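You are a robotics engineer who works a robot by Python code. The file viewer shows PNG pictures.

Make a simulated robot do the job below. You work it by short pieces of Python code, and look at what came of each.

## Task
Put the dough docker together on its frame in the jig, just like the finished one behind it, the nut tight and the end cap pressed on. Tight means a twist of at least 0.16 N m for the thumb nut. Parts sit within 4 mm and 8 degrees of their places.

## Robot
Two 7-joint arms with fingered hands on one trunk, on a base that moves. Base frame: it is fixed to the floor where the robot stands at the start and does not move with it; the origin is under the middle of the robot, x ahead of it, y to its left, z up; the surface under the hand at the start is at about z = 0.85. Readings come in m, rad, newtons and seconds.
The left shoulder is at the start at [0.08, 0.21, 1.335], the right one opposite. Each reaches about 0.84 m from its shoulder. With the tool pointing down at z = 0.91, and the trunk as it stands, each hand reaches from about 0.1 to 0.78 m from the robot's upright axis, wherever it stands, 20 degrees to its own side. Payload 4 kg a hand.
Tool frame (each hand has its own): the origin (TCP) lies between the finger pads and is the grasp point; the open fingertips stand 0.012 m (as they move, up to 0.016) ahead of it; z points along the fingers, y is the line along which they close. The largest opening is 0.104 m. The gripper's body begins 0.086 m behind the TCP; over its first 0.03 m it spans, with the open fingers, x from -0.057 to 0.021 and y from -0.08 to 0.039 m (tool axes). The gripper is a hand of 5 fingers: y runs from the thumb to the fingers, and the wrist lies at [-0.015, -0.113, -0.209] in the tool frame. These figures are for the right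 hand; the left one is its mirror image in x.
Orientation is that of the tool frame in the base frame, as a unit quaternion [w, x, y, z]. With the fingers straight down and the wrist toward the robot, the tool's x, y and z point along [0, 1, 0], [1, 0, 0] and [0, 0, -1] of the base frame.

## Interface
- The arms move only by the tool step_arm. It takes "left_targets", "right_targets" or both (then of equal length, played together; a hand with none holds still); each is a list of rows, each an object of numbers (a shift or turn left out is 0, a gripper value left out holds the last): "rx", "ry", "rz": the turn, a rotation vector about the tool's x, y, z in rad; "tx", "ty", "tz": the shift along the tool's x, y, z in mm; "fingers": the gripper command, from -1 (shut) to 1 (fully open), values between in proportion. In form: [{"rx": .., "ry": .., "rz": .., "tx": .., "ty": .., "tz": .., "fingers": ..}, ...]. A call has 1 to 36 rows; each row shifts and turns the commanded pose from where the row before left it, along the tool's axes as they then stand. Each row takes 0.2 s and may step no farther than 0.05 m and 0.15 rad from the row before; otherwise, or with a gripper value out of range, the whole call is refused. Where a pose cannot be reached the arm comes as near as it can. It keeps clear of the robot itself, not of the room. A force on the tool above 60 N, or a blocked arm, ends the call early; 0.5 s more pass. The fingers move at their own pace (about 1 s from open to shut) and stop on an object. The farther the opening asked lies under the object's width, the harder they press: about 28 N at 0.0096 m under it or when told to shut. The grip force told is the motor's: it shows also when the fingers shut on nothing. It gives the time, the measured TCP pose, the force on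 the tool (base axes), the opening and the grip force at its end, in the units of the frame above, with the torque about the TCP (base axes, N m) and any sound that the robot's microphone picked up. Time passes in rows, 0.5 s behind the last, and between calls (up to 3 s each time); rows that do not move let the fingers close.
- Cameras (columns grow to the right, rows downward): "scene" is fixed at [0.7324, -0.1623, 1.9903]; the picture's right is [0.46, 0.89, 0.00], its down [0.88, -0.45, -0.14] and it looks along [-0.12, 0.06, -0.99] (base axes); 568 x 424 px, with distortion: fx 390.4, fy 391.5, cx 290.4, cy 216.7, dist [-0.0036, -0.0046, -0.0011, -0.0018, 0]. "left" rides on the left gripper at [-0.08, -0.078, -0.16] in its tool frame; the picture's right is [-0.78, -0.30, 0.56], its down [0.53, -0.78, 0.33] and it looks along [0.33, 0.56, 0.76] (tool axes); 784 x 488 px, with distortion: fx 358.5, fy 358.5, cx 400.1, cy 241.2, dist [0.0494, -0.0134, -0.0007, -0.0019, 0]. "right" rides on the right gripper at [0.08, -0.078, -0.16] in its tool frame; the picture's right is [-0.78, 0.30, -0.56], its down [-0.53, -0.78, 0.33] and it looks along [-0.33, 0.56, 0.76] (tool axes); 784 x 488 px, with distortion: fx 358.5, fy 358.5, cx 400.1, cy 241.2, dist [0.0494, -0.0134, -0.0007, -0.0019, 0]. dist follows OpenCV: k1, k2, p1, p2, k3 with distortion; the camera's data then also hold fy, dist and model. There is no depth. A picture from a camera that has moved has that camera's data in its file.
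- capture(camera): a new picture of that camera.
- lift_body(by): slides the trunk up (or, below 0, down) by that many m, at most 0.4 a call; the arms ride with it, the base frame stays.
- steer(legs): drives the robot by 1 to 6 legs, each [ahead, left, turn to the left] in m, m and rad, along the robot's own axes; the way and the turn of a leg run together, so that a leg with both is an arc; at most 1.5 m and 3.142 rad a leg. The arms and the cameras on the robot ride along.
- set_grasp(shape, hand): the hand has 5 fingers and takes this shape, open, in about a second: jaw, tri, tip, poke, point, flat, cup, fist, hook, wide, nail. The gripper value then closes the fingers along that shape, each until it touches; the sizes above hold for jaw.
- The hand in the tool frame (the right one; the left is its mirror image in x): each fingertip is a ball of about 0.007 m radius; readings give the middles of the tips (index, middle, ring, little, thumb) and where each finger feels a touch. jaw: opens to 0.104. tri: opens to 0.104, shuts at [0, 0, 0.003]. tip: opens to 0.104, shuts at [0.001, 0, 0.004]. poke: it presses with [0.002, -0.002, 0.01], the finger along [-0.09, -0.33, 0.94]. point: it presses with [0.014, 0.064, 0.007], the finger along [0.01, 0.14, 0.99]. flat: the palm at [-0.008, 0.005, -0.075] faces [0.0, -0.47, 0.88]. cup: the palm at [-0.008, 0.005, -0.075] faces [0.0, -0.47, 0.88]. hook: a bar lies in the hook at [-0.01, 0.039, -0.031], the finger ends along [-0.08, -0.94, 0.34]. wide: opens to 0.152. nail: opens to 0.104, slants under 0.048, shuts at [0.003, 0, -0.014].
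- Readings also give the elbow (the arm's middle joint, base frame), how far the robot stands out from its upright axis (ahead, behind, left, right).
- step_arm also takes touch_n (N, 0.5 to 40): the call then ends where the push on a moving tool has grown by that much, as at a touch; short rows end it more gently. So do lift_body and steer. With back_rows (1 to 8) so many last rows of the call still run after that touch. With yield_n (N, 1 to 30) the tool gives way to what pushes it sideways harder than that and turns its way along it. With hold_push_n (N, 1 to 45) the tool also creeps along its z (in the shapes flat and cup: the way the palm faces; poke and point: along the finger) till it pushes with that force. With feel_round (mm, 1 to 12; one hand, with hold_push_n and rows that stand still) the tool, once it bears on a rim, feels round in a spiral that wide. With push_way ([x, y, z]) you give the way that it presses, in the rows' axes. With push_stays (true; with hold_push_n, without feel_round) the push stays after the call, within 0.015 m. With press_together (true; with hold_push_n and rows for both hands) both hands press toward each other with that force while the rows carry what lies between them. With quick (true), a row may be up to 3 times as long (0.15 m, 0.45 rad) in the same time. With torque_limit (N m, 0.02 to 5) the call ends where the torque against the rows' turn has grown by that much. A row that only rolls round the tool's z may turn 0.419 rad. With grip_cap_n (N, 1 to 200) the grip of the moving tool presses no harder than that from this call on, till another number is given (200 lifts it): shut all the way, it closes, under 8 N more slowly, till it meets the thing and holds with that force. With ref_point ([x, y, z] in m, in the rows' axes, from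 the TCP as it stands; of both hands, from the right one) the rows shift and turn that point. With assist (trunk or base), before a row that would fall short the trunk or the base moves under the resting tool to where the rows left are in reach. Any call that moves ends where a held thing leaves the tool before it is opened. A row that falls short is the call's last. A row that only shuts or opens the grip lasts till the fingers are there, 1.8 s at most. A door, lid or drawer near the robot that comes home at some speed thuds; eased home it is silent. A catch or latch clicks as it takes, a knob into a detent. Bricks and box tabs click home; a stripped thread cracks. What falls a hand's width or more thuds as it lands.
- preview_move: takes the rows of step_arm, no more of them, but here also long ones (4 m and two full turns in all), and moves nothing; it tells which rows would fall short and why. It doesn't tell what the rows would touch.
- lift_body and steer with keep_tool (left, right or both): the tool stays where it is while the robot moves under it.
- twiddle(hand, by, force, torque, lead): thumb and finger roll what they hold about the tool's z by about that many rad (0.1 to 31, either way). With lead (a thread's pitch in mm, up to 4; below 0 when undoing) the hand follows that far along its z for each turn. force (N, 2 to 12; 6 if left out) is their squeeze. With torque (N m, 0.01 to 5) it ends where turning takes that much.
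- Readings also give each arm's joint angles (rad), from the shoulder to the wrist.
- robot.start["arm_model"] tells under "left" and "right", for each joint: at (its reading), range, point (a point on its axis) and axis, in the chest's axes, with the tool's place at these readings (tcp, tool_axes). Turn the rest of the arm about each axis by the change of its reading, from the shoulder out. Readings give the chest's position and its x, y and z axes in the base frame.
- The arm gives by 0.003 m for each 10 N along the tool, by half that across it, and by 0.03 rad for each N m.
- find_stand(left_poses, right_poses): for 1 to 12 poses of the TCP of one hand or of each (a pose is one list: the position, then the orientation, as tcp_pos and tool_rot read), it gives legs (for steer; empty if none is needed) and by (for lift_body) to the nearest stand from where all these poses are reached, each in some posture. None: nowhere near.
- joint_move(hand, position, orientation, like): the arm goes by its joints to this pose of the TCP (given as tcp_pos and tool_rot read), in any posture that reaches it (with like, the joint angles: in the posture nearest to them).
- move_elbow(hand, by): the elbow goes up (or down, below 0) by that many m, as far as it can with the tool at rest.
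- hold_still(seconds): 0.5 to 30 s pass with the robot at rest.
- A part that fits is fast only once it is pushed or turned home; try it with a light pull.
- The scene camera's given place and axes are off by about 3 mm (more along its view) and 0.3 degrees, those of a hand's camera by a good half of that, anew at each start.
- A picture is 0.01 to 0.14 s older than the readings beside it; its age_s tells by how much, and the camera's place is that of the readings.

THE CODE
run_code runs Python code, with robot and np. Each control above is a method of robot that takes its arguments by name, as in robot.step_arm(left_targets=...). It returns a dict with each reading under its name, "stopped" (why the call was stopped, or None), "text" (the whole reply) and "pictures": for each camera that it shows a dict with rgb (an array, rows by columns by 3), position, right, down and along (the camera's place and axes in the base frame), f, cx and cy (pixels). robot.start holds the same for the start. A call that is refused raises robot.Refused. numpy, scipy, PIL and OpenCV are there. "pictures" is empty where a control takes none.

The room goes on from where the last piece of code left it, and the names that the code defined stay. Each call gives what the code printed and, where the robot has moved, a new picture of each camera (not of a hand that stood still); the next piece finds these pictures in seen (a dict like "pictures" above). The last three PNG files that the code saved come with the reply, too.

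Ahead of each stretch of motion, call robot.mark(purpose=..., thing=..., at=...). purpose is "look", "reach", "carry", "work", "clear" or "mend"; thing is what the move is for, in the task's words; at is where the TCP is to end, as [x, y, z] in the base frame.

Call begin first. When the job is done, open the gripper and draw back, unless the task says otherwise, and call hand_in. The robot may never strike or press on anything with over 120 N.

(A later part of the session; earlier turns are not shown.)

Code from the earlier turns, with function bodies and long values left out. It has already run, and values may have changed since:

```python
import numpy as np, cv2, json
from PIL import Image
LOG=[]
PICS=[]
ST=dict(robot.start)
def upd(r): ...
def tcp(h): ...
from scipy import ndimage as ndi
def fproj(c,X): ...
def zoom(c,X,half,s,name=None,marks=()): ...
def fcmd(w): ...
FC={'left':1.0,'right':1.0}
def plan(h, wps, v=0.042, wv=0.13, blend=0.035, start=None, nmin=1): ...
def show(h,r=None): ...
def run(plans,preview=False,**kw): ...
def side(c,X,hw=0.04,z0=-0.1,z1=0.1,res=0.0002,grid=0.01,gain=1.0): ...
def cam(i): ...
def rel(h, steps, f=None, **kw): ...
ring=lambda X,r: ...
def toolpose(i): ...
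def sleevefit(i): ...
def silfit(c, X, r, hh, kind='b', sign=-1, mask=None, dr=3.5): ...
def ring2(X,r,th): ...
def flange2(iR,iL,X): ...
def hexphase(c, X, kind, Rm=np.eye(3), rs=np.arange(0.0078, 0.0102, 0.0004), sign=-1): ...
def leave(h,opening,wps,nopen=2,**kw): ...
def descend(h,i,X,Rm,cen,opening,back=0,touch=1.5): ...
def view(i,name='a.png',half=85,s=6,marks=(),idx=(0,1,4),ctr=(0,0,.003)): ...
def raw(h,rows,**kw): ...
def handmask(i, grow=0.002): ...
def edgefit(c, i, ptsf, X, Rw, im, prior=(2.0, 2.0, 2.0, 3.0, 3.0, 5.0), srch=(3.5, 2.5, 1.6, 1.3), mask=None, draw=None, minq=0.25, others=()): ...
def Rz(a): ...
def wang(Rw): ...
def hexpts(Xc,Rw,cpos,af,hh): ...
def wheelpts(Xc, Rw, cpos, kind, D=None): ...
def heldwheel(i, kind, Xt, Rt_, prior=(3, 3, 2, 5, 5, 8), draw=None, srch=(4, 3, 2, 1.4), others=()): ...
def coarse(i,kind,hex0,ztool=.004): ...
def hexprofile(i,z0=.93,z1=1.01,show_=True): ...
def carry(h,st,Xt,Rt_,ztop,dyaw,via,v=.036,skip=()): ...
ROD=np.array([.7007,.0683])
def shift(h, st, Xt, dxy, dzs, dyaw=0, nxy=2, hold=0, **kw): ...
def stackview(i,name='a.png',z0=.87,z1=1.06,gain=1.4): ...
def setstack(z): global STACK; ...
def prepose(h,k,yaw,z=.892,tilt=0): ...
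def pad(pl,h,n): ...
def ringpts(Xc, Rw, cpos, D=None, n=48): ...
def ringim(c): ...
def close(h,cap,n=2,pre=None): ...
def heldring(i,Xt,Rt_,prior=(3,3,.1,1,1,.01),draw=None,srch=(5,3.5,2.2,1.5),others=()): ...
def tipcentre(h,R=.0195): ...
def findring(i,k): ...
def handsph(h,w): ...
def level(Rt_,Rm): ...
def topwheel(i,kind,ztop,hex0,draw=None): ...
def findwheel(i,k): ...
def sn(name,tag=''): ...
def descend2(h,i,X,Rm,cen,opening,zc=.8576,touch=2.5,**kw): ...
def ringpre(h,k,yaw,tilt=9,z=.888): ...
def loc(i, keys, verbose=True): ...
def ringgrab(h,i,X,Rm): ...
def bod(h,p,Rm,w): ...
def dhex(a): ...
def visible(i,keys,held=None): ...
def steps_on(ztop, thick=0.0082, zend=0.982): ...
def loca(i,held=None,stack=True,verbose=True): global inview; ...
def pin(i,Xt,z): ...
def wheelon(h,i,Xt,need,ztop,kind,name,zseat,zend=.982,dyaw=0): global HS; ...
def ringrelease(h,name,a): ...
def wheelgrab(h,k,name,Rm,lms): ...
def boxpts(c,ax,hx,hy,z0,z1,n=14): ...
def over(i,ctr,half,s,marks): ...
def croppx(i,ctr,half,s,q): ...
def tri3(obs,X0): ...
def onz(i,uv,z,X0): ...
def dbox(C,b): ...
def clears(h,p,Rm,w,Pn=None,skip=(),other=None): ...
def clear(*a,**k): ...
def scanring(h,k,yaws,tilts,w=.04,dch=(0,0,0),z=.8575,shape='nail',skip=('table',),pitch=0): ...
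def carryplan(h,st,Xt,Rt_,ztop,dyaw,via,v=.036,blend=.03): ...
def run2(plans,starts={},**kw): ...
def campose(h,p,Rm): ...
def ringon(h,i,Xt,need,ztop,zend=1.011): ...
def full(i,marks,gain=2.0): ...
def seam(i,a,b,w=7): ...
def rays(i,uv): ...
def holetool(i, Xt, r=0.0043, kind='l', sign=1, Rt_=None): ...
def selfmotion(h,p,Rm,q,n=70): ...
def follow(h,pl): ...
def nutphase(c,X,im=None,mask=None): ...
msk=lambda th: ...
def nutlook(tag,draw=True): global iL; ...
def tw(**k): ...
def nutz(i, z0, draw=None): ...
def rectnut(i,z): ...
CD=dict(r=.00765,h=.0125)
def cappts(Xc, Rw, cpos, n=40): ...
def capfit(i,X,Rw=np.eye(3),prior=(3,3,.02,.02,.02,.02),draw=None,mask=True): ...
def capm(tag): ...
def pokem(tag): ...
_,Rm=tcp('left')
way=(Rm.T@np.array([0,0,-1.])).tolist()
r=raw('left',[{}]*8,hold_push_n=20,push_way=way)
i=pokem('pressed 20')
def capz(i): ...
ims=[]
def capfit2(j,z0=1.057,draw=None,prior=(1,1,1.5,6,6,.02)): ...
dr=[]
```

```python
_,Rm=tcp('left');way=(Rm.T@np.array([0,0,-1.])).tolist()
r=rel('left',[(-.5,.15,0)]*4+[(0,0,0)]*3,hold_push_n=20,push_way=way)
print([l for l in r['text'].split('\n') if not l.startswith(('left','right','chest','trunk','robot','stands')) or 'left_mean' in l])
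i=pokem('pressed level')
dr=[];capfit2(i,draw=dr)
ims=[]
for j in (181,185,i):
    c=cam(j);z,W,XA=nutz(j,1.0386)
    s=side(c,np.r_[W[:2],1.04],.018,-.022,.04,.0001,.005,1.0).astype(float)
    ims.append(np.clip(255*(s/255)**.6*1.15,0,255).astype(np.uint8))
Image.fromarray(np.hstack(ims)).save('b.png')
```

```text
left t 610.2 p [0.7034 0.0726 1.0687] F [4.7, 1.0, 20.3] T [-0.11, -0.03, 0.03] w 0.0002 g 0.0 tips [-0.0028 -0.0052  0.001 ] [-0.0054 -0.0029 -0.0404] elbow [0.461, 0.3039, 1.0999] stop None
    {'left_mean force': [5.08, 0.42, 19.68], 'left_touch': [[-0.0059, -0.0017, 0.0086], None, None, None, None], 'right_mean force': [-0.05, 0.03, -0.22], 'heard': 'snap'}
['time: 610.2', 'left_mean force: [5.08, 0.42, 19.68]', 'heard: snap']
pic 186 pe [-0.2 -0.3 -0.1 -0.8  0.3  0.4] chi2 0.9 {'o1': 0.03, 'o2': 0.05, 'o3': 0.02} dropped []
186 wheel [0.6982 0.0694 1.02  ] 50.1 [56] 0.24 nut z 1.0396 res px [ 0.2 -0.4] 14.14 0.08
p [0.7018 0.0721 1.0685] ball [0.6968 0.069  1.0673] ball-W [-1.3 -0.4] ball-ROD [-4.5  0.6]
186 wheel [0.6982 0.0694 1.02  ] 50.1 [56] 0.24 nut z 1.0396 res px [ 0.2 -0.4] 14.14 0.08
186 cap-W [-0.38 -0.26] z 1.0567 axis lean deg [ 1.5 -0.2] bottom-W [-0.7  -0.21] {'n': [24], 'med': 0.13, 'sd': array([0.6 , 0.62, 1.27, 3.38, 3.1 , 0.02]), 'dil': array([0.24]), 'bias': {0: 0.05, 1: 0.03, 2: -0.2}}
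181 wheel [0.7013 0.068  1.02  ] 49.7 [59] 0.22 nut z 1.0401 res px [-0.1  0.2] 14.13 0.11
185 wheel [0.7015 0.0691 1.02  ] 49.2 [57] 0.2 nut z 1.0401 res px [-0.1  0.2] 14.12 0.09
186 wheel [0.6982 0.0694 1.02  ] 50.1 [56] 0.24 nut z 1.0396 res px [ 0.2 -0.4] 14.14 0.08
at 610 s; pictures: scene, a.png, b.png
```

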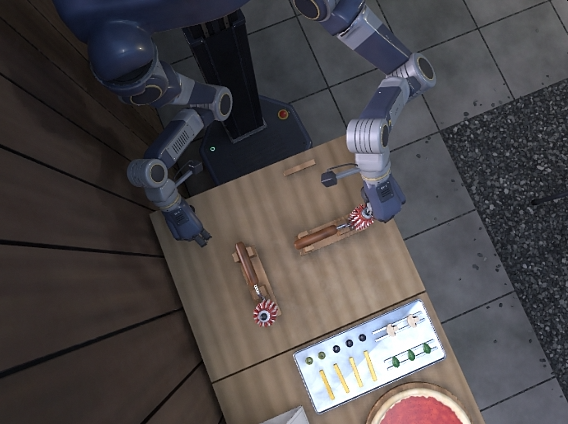

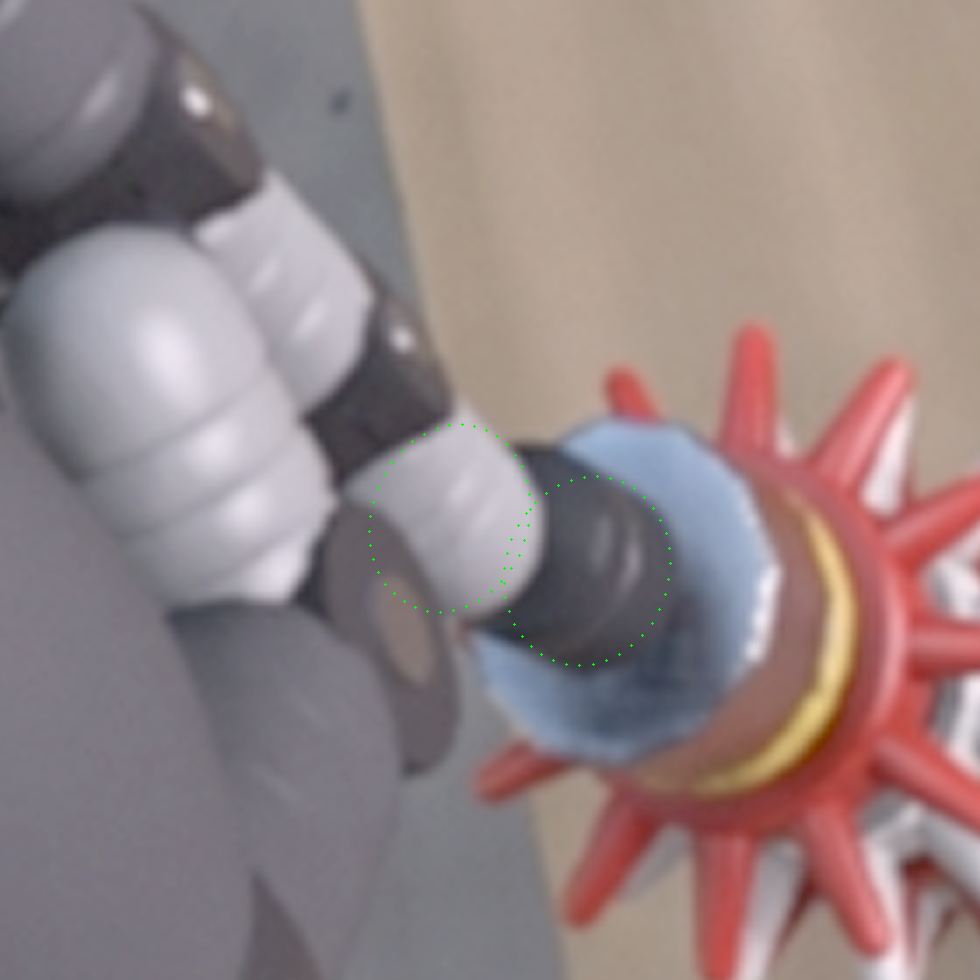

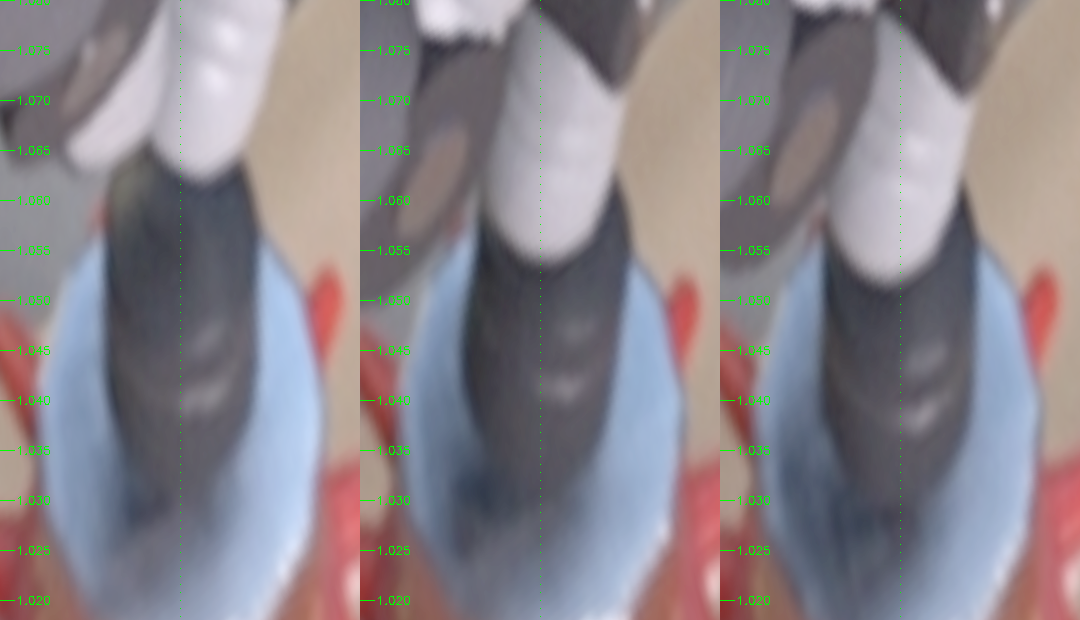

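```python
robot.mark(purpose='reach',thing='end cap',at=[0.702,0.071,1.056])
r=rel('left',[(1,0,3),(0,0,4),(0,0,5),(0,0,4.5)])
r=robot.set_grasp(shape='tip',hand='left');upd(r);LOG.append(r);FC['left']=1;show('left')
i=sn('left','cap snapped')
loca(i,held=None,stack=False);c=cam(i)
dr=[];Xc,Rcap=capfit2(i,1.056,draw=dr,prior=(.4,.4,3,6,6,.02))
print(toolpose(i)[0],ST['left_fingertips'])
ims=[]
for j in (181,i):
    c=cam(j);z,W,XA=nutz(j,1.0386)
    s=side(c,np.r_[W[:2],1.04],.018,-.022,.04,.0001,.005,1.0).astype(float)
    ims.append(np.clip(255*(s/255)**.6*1.15,0,255).astype(np.uint8))
Image.fromarray(np.hstack(ims)).save('b.png');Image.fromarray(dr[0]).save('a.png')
```

```text
left t 611.5 p [0.7015 0.0727 1.0738] F [-0.1, -0.1, -0.5] T [0.0, 0.03, 0.0] w 0.0002 g 0.1 tips [-0.0018 -0.0001  0.0031] [-0.0054 -0.0029 -0.0404] elbow [0.4667, 0.2982, 1.1041] stop None
left t 612.4 p [0.7018 0.0728 1.0736] F [-0.7, -0.4, 0.0] T [0.01, 0.01, 0.01] w 0.0909 g 0.1 tips [0.0002 0.0558 0.0031] [ 0.0003 -0.0567  0.0022] elbow [0.4667, 0.2982, 1.1041] stop None
pic 187 pe [ 0.4  0.2 -0.1  0.3 -0.9 -0.4] chi2 1.4 {'o1': 0.01, 'o2': 0.07, 'o3': 0.05} dropped []
187 wheel [0.7003 0.0696 1.02  ] 49.6 [60] 0.19 nut z 1.0402 res px [-0.1  0.2] 14.13 0.11
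187 cap-W [-0.11  0.08] z 1.0566 axis lean deg [-0.5  0.5] bottom-W [-0.   -0.03] {'n': [39], 'med': 0.15, 'sd': array([0.31, 0.3 , 0.9 , 2.59, 2.35, 0.02]), 'dil': array([0.25]), 'bias': {0: -0.05, 1: 0.13, 2: -0.15}}
[0.7003 0.0724 1.0746] [[0.0002, 0.0558, 0.0031], [0.0091, -0.0034, -0.0465], [0.0249, -0.0072, -0.0548], [0.0358, -0.008, -0.0622], [0.0003, -0.0567, 0.0022]]
181 wheel [0.7013 0.068  1.02  ] 49.7 [59] 0.22 nut z 1.0401 res px [-0.1  0.2] 14.13 0.11
187 wheel [0.7003 0.0696 1.02  ] 49.6 [60] 0.19 nut z 1.0402 res px [-0.1  0.2] 14.13 0.11
at 612 s; pictures: scene, left, b.png, a.png
```

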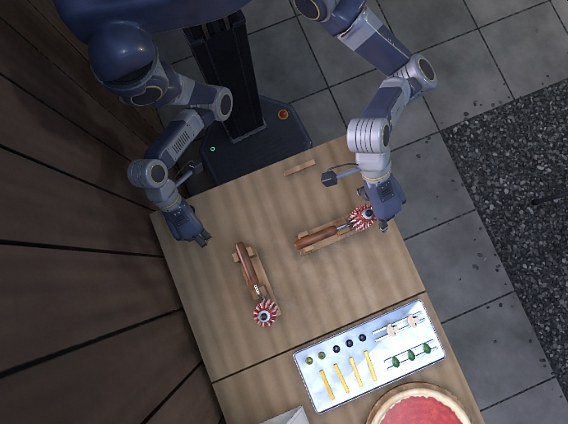

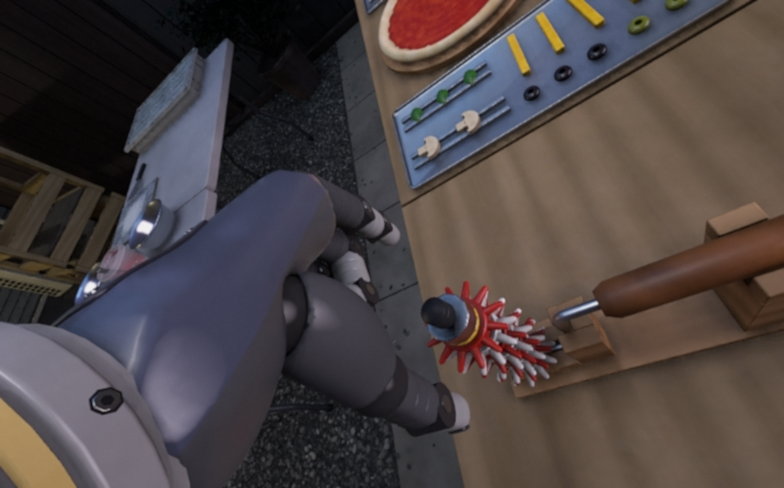

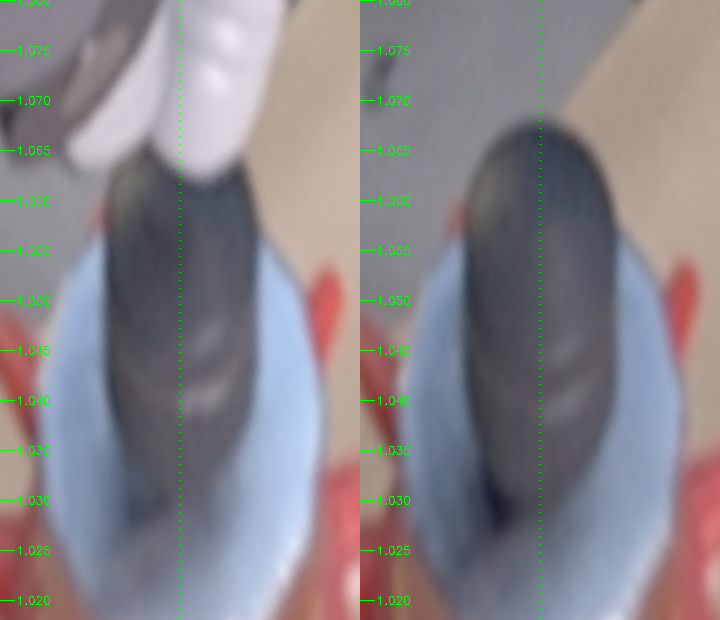

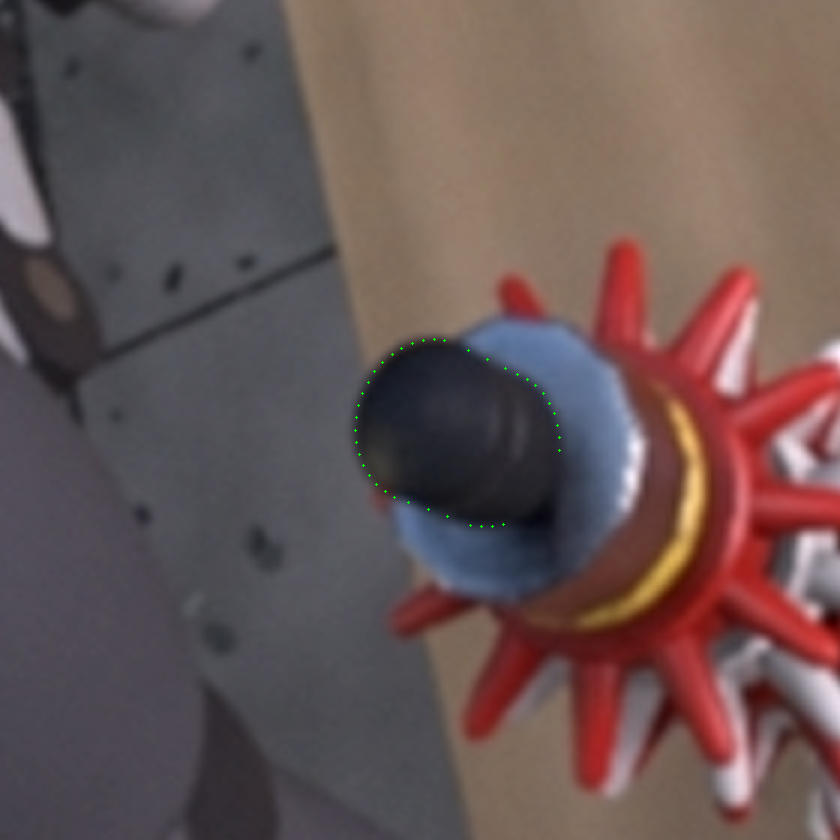

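```python
f=fcmd(.032)
r=rel('left',[(0.1,-.6,-3,0,(1+f)/2),(0.1,-.6,-5,0,f),(0.1,-.6,-5),(0,0,-3.5),(0,0,-1.5)],grip_cap_n=8)
i=sn('left','cap check pre')
loca(i,held=None,stack=False);c=cam(i)
dr=[];Xc,Rcap=capfit2(i,1.056,draw=dr,prior=(.4,.4,3,6,6,.02))
p,Rm=toolpose(i);print(p,'cap in tool',Rm.T@(Xc-p))
view(i,'a.png',70,7,idx=(0,4));
```

```text
left t 614.0 p [0.7017 0.0704 1.0562] F [0.1, 0.2, 0.0] T [-0.04, -0.01, 0.0] w 0.0339 g 2.8 tips [-0.0012  0.0209  0.004 ] [ 0.0001 -0.0258  0.0032] elbow [0.4589, 0.3038, 1.0924] stop None
pic 188 pe [ 0.1  0.1 -0.1  0.1 -0.5  0.4] chi2 2.3 {'o1': 0.2, 'o2': 0.05, 'o3': 0.18} dropped []
188 wheel [0.7011 0.0691 1.02  ] 49.6 [42] 0.18 nut z 1.04 res px [-0.1  0.2] 14.13 0.09
188 cap-W [-0.07  0.03] z 1.057 axis lean deg [2.2 2.9] bottom-W [-0.55 -0.61] {'n': [34], 'med': 0.1, 'sd': array([0.29, 0.29, 0.94, 3.34, 3.15, 0.02]), 'dil': array([0.22]), 'bias': {0: -0.01, 1: 0.03, 2: 0.0}}
[0.7007 0.0696 1.0562] cap in tool [-0.0006  0.0003 -0.0008]
at 614 s; pictures: scene, left, a.png
```

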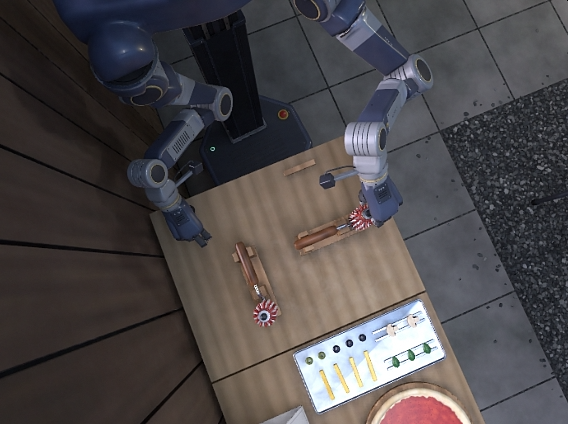

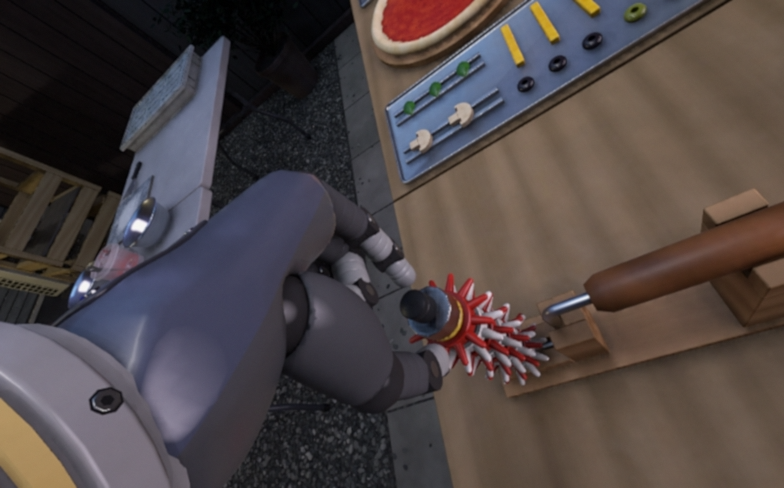

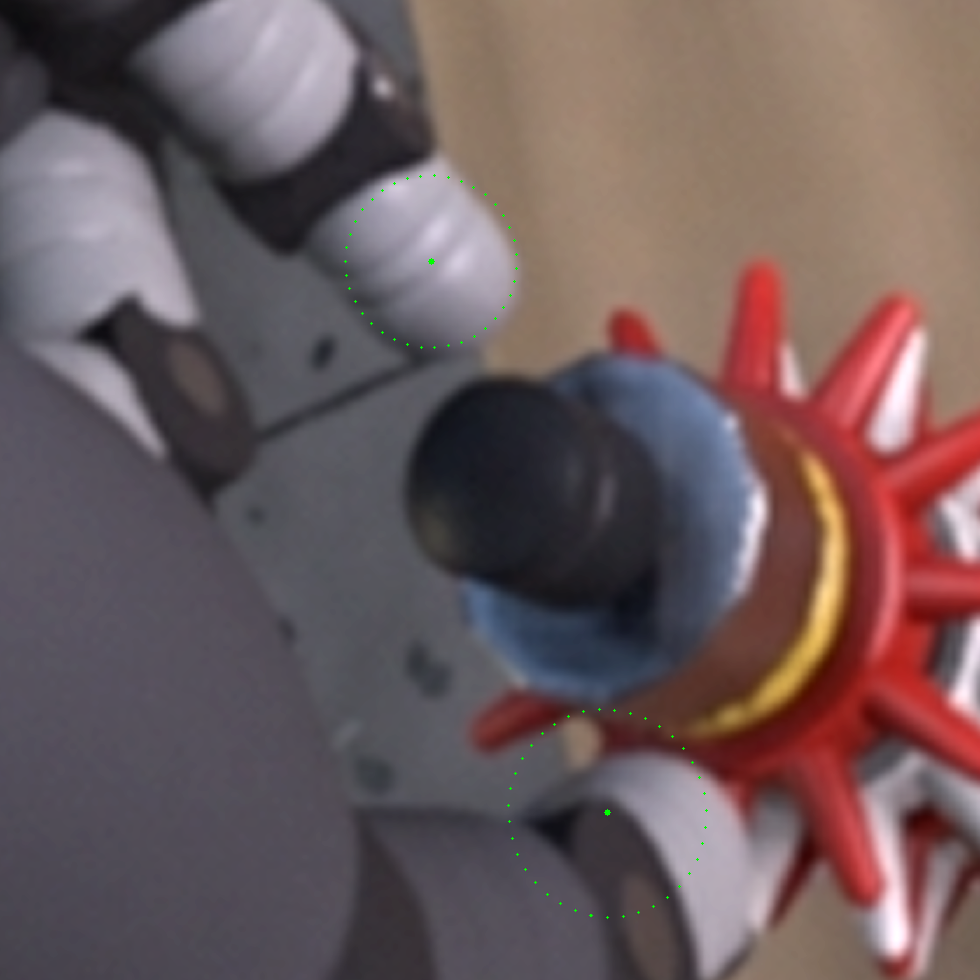

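```python
robot.mark(purpose='work',thing='end cap',at=[0.702,0.070,1.058])
r=close('left',7,n=2)
print(r.get('left_mean force'),r.get('left_touch'))
if ST['left_width']>0.005 and not r['stopped']:
    r=rel('left',[(0,0,.8)]*6,touch_n=2.5)
    print([l for l in r['text'].split('\n') if not l.startswith(('left','right','chest','trunk','robot','stands')) or 'left_mean' in l or 'left_ft' in l])
i=sn('left','cap pulled')
loca(i,held=None,stack=False);c=cam(i)
dr=[];Xc,Rcap=capfit2(i,1.057,draw=dr,prior=(.4,.4,3,2,2,.02))
p,Rm=toolpose(i);print(p,'cap in tool',Rm.T@(Xc-p))
Image.fromarray(dr[0]).save('a.png')
```

```text
left t 616.1 p [0.7018 0.0705 1.0561] F [1.0, -0.1, -0.8] T [-0.03, -0.02, -0.03] w 0.0107 g 6.8 tips [-0.0007  0.0112  0.0043] [ 0.0004 -0.0148  0.0029] elbow [0.4591, 0.3016, 1.0939] stop None
    {'left_touch': [[-0.0001, 0.006, 0.0034], None, None, None, [0.0006, -0.0091, 0.0035]]}
[[-0.0007, 0.0112, 0.0043], [0.0094, -0.0026, -0.0558]] [0.0004, -0.0148, 0.0029]
[0.22, -0.1, 0.09] [[-0.0001, 0.006, 0.0034], None, None, None, [0.0006, -0.0091, 0.0035]]
left t 617.5 p [0.7011 0.071  1.056 ] F [0.0, 0.4, -1.2] T [-0.03, -0.01, 0.03] w 0.0106 g 7.3 tips [-0.0007  0.0112  0.0043] [ 0.0004 -0.0148  0.0029] elbow [0.4591, 0.3016, 1.0939] stop stopped in row 4 (left hand): the force on the tool changed by as much as was asked; the commanded pose now lies on the row's line, as far along as the tool got
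    {'left_touch': [[-0.0004, 0.0051, 0.0046], None, None, None, [0.0005, -0.0099, 0.0032]]}
['time: 617.5', 'left_ft_force: [0.0, 0.4, -1.2]', 'left_ft_torque: [-0.03, -0.01, 0.03]', "stopped in row 4 (left hand): the force on the tool changed by as much as was asked; the commanded pose now lies on the row's line, as far along as the tool got"]
pic 189 pe [ 0.3  0.1 -0.2  0.2 -0.9 -0. ] chi2 2.3 {'o1': 0.17, 'o2': 0.09, 'o3': 0.12} dropped []
189 wheel [0.6986 0.0685 1.02  ] 50.1 [48] 0.21 nut z 1.0398 res px [ 0.1 -0.3] 14.19 0.09
189 cap-W [-0.33  0.15] z 1.0563 axis lean deg [-0.8  1. ] bottom-W [-0.15 -0.07] {'n': [20], 'med': 0.19, 'sd': array([0.47, 0.43, 1.01, 2.15, 2.03, 0.02]), 'dil': array([0.23]), 'bias': {0: -0.04, 1: 0.01, 2: -0.25}}
[0.7005 0.0696 1.0563] cap in tool [-0.0008 -0.0023 -0.    ]
at 617 s; pictures: scene, left, a.png
```

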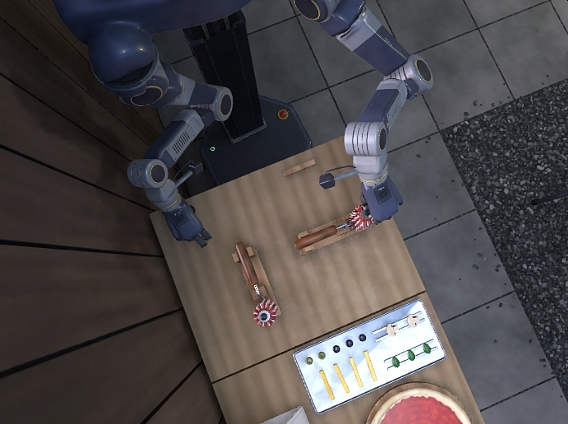

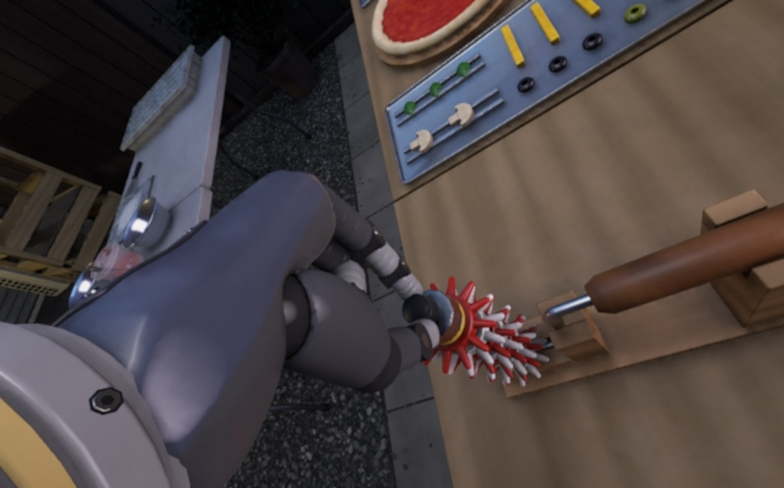

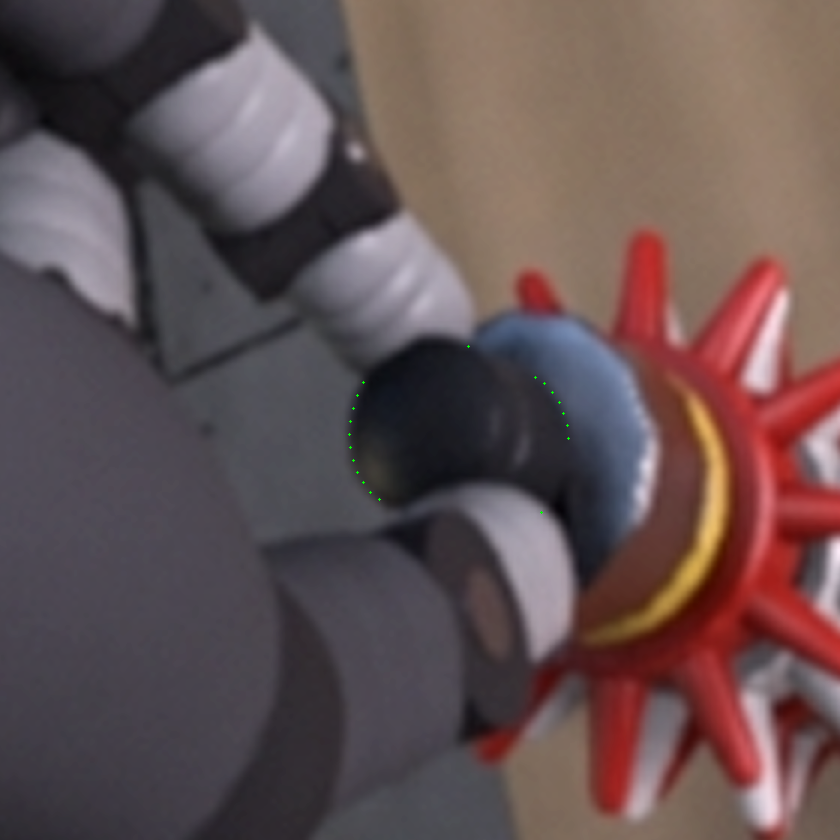

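```python
p,Rm=tcp('left')
wp=[(p+[0,0,.034],Rm,.036),(np.array([.635,.075,1.092]),Rm,.05),(np.array([.555,.08,1.01]),Rm,.104)]
pl=plan('left',wp,.2,.015)
print(len(pl));print(np.array([np.r_[a[0],a[2]] for a in pl]).round(3))
```

```text
3
[[ 0.68   0.072  1.09  -0.221]
 [ 0.581  0.078  1.036  0.666]
 [ 0.555  0.08   1.01   1.   ]]
at 617 s; pictures: none, as the robot has not moved
```

```python
robot.mark(purpose='clear',thing='end cap',at=[0.555,0.08,1.01])
r=raw('left',[dict(tz=.5,fingers=fcmd(.036)),{}],grip_cap_n=12)
if ST['left_width']>.025:
    p,Rm=tcp('left')
    wp=[(p+[0,0,.036],Rm,.036),(np.array([.635,.075,1.094]),Rm,.05),(np.array([.555,.08,1.01]),Rm,.104)]
    pl=plan('left',wp,v=.026,blend=.014)
    print(np.array([np.r_[a[0],a[2]] for a in pl]).round(3))
    run({'left':pl},preview=True)
```

```text
left t 619.3 p [0.7011 0.0713 1.0559] F [-0.1, 0.2, 0.0] T [0.01, 0.01, 0.0] w 0.0343 g 0.0 tips [0.0002 0.0261 0.0047] [ 0.     -0.0258  0.0033] elbow [0.4591, 0.3016, 1.0939] stop None
[[ 0.701  0.071  1.068 -0.308]
 [ 0.699  0.071  1.089 -0.308]
 [ 0.676  0.073  1.093 -0.204]
 [ 0.65   0.074  1.094 -0.098]
 [ 0.627  0.075  1.086  0.064]
 [ 0.609  0.077  1.067  0.298]
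 [ 0.591  0.078  1.048  0.532]
 [ 0.573  0.079  1.029  0.766]
 [ 0.56   0.08   1.016  0.93 ]
 [ 0.555  0.08   1.01   1.   ]]
every row is in reach
left fingertips at the last pose, as now bent (base frame): [[0.58, 0.081, 1.008], [0.549, 0.088, 1.058], [0.545, 0.105, 1.065], [0.543, 0.117, 1.073], [0.53, 0.079, 1.007]]
at 619 s; pictures: scene, left
```

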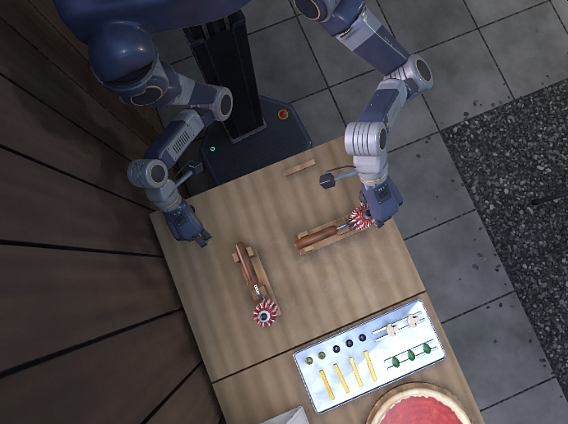

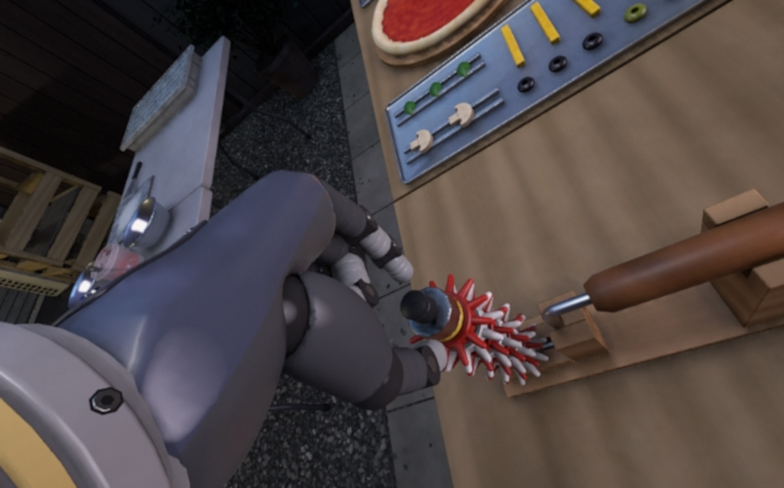

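```python
r=run({'left':pl},grip_cap_n=200)
i=sn('left','final');iS=sn('scene','final')
try:loca(i,held=None,stack=False)
except Exception as e:print(e)
c=cam(i)
MOD=np.array([.803,-.269])
a=side(c,np.r_[ROD,.97],.045,-.11,.105,.00025,.01,1.4)
print([(j,P['tag']) for j,P in enumerate(PICS) if P['name']!='scene'][:30])
Image.fromarray(a).save('a.png')
Image.fromarray(np.clip(zoom(c,np.r_[ROD,.99],90,5)[0]*1.3,0,255).astype(np.uint8)).save('b.png')
```

```text
left t 621.7 p [0.5552 0.0806 1.0109] F [0.2, 0.7, -1.0] T [0.02, 0.0, -0.02] w 0.0975 g 0.1 tips [-0.0008  0.0581  0.0014] [ 0.0001 -0.0592  0.002 ] elbow [0.4049, 0.3659, 1.0958] stop None
   off [0.2 0.6 0.9] mm [0.15 0.33 0.09] deg
    {"left joints allow a turn about the tool's z of": [4.363, -1.396]}
no landmarks
[(1, 'start'), (2, 'start'), (3, 'stand'), (4, 'stand'), (7, 'side'), (8, 'prewash'), (9, 'atwash'), (10, 'washgrip'), (11, 'washgrip2'), (12, 'tri'), (13, 'tri_at'), (14, 'tri_grip'), (15, 'tri_lift'), (16, 'over_rod'), (17, 'near_rod'), (18, 'on_rod'), (19, 'on_rod2'), (20, 'released'), (21, 'pre_sleeve'), (22, 'wait'), (23, 'at_sleeve'), (24, 'grip_sleeve'), (25, 'sleeve_over'), (26, 'sleeve_side'), (27, 'sl2'), (28, 'sl2'), (29, 'sl2b'), (30, 'sl3'), (31, 'sl3'), (32, 'sl4')]
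at 622 s; pictures: scene, left, a.png, b.png
```

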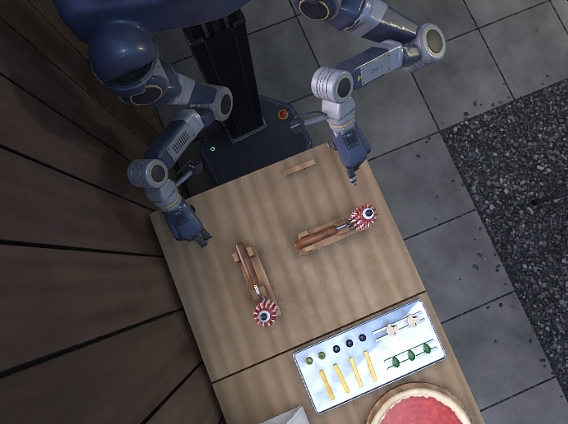

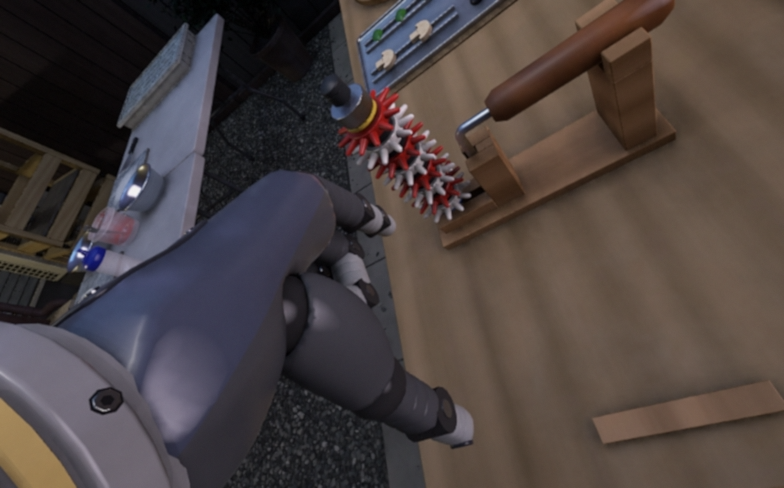

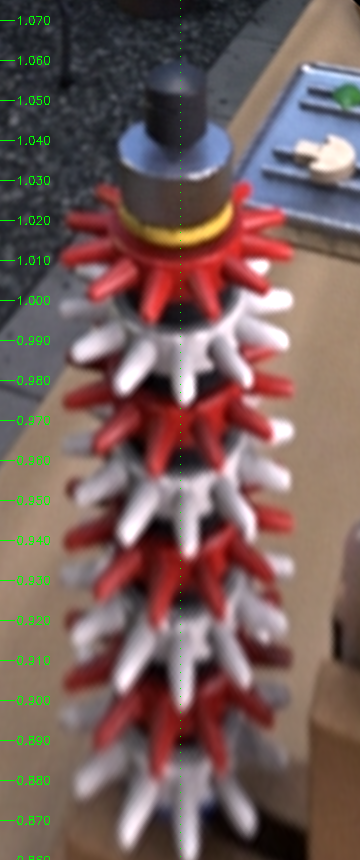

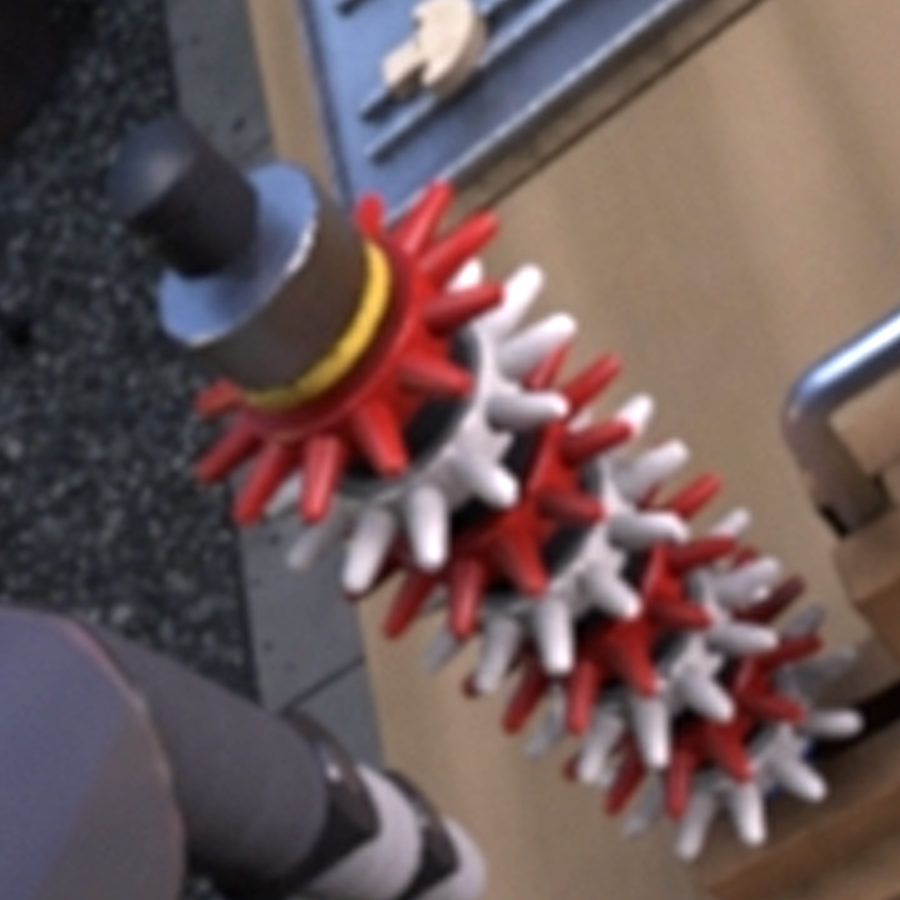

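```python
iR=sn('right','final')
best=[]
for j,P in enumerate(PICS):
    if P['name']=='scene':continue
    cj=cam(j);X=np.r_[MOD,1.0];d=X-cj['position'];dist=np.linalg.norm(d)
    if d@cj['along']<=0.5*dist:continue
    uv=fproj(cj,np.array([np.r_[MOD,1.065],np.r_[MOD,.88]]))
    if (uv[:,0]>15).all() and (uv[:,0]<770).all() and (uv[:,1]>15).all() and (uv[:,1]<475).all():
        best.append((dist,j,np.degrees(np.arcsin(-d[2]/dist))))
best.sort();print([(round(a,2),j,round(e)) for a,j,e in best][:25])
sel=[j for a,j,e in best if e<35][:3]
ims=[side(cam(i),np.r_[ROD,.97],.045,-.11,.105,.00025,.01,1.4)]+[side(cam(j),np.r_[MOD,.97],.045,-.11,.105,.00025,.01,1.4) for j in sel]
Image.fromarray(np.hstack(ims)).save('a.png')
s0=robot.start['pictures']['scene']['rgb'];s1=PICS[iS]['rgb']
Image.fromarray(np.hstack([s0[120:424,130:500],s1[120:424,130:500]])).resize((1850,760),Image.LANCZOS).save('b.png')
```

```text
[(np.float64(0.41), 4, 57), (np.float64(0.42), 155, 22), (np.float64(0.48), 65, 25), (np.float64(0.48), 146, 23), (np.float64(0.48), 147, 22), (np.float64(0.49), 120, 24), (np.float64(0.49), 145, 24), (np.float64(0.49), 154, 23), (np.float64(0.49), 153, 23), (np.float64(0.49), 169, 23), (np.float64(0.49), 79, 24), (np.float64(0.5), 64, 28), (np.float64(0.5), 152, 26), (np.float64(0.5), 168, 23), (np.float64(0.5), 167, 23), (np.float64(0.5), 171, 23), (np.float64(0.5), 119, 27), (np.float64(0.5), 144, 27), (np.float64(0.5), 170, 23), (np.float64(0.5), 151, 27), (np.float64(0.5), 165, 24), (np.float64(0.5), 166, 24), (np.float64(0.51), 164, 24), (np.float64(0.51), 78, 26), (np.float64(0.55), 1, 44)]
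at 624 s; pictures: a.png, b.png
```

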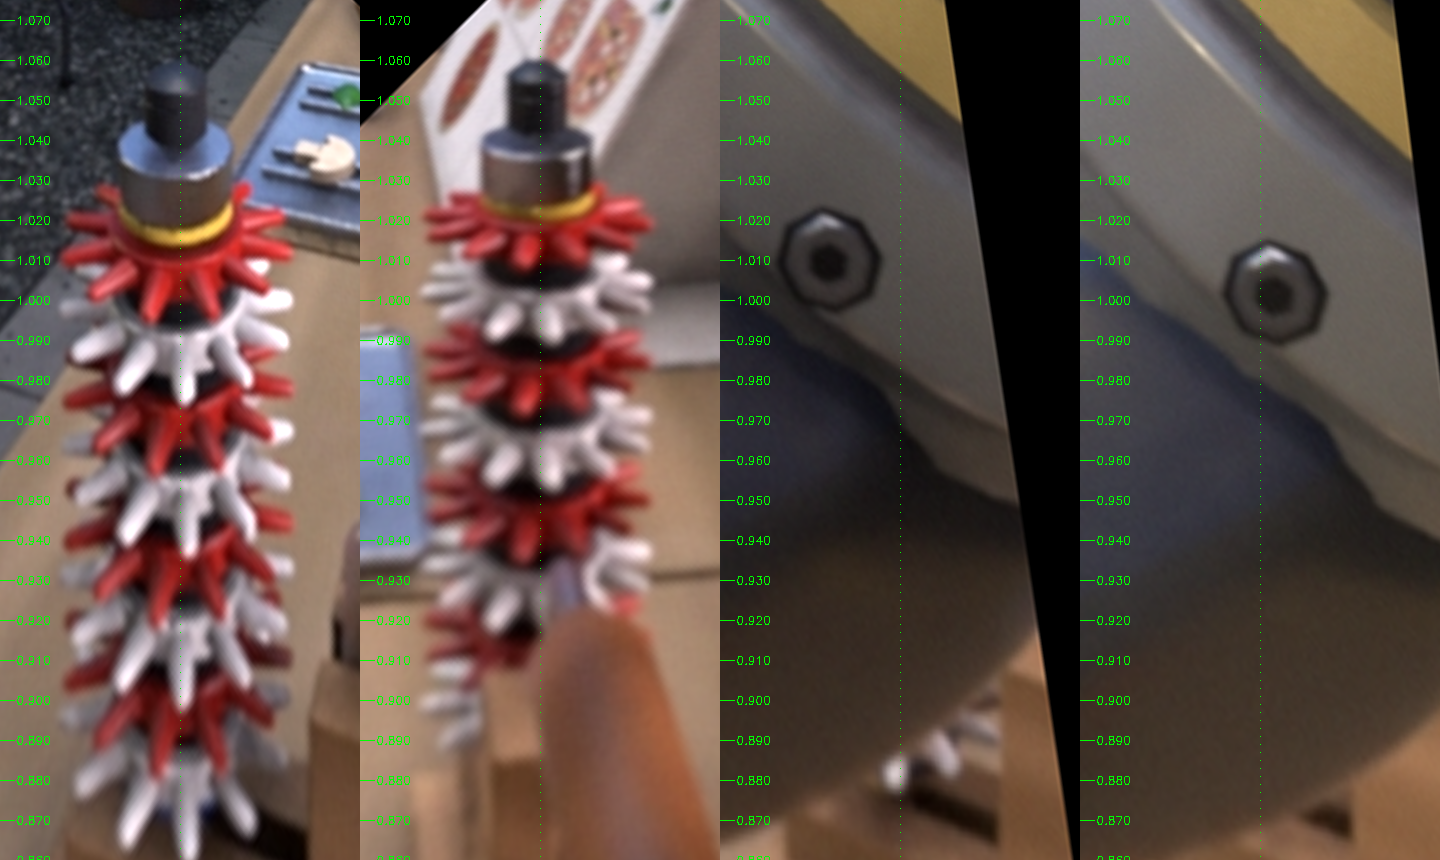

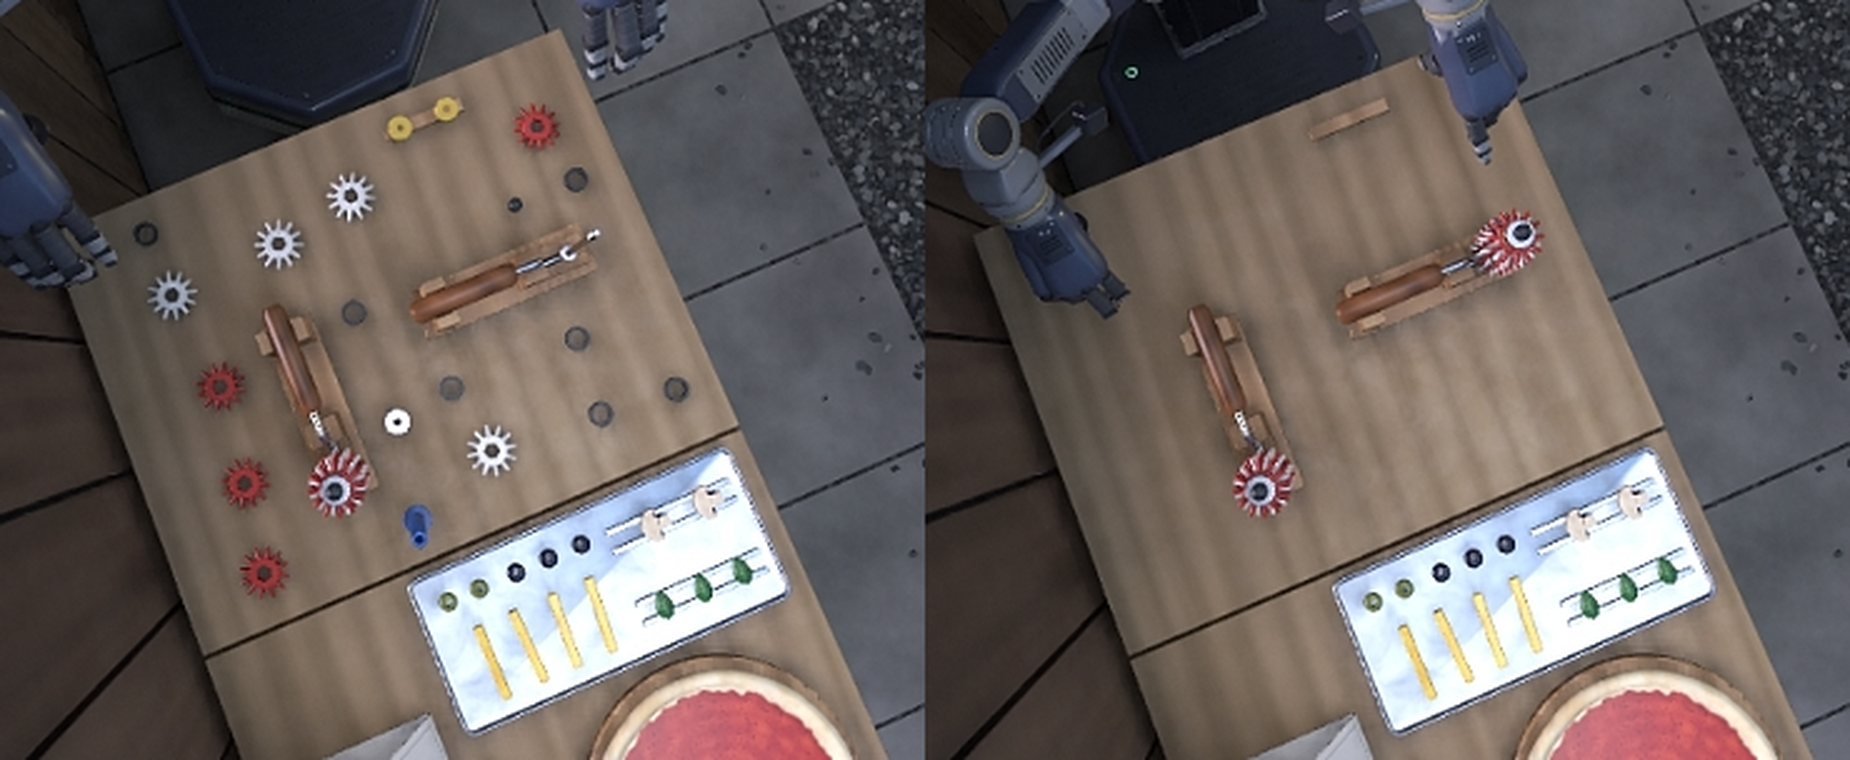

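Request:
hand_in()

```text
Handed in.
```

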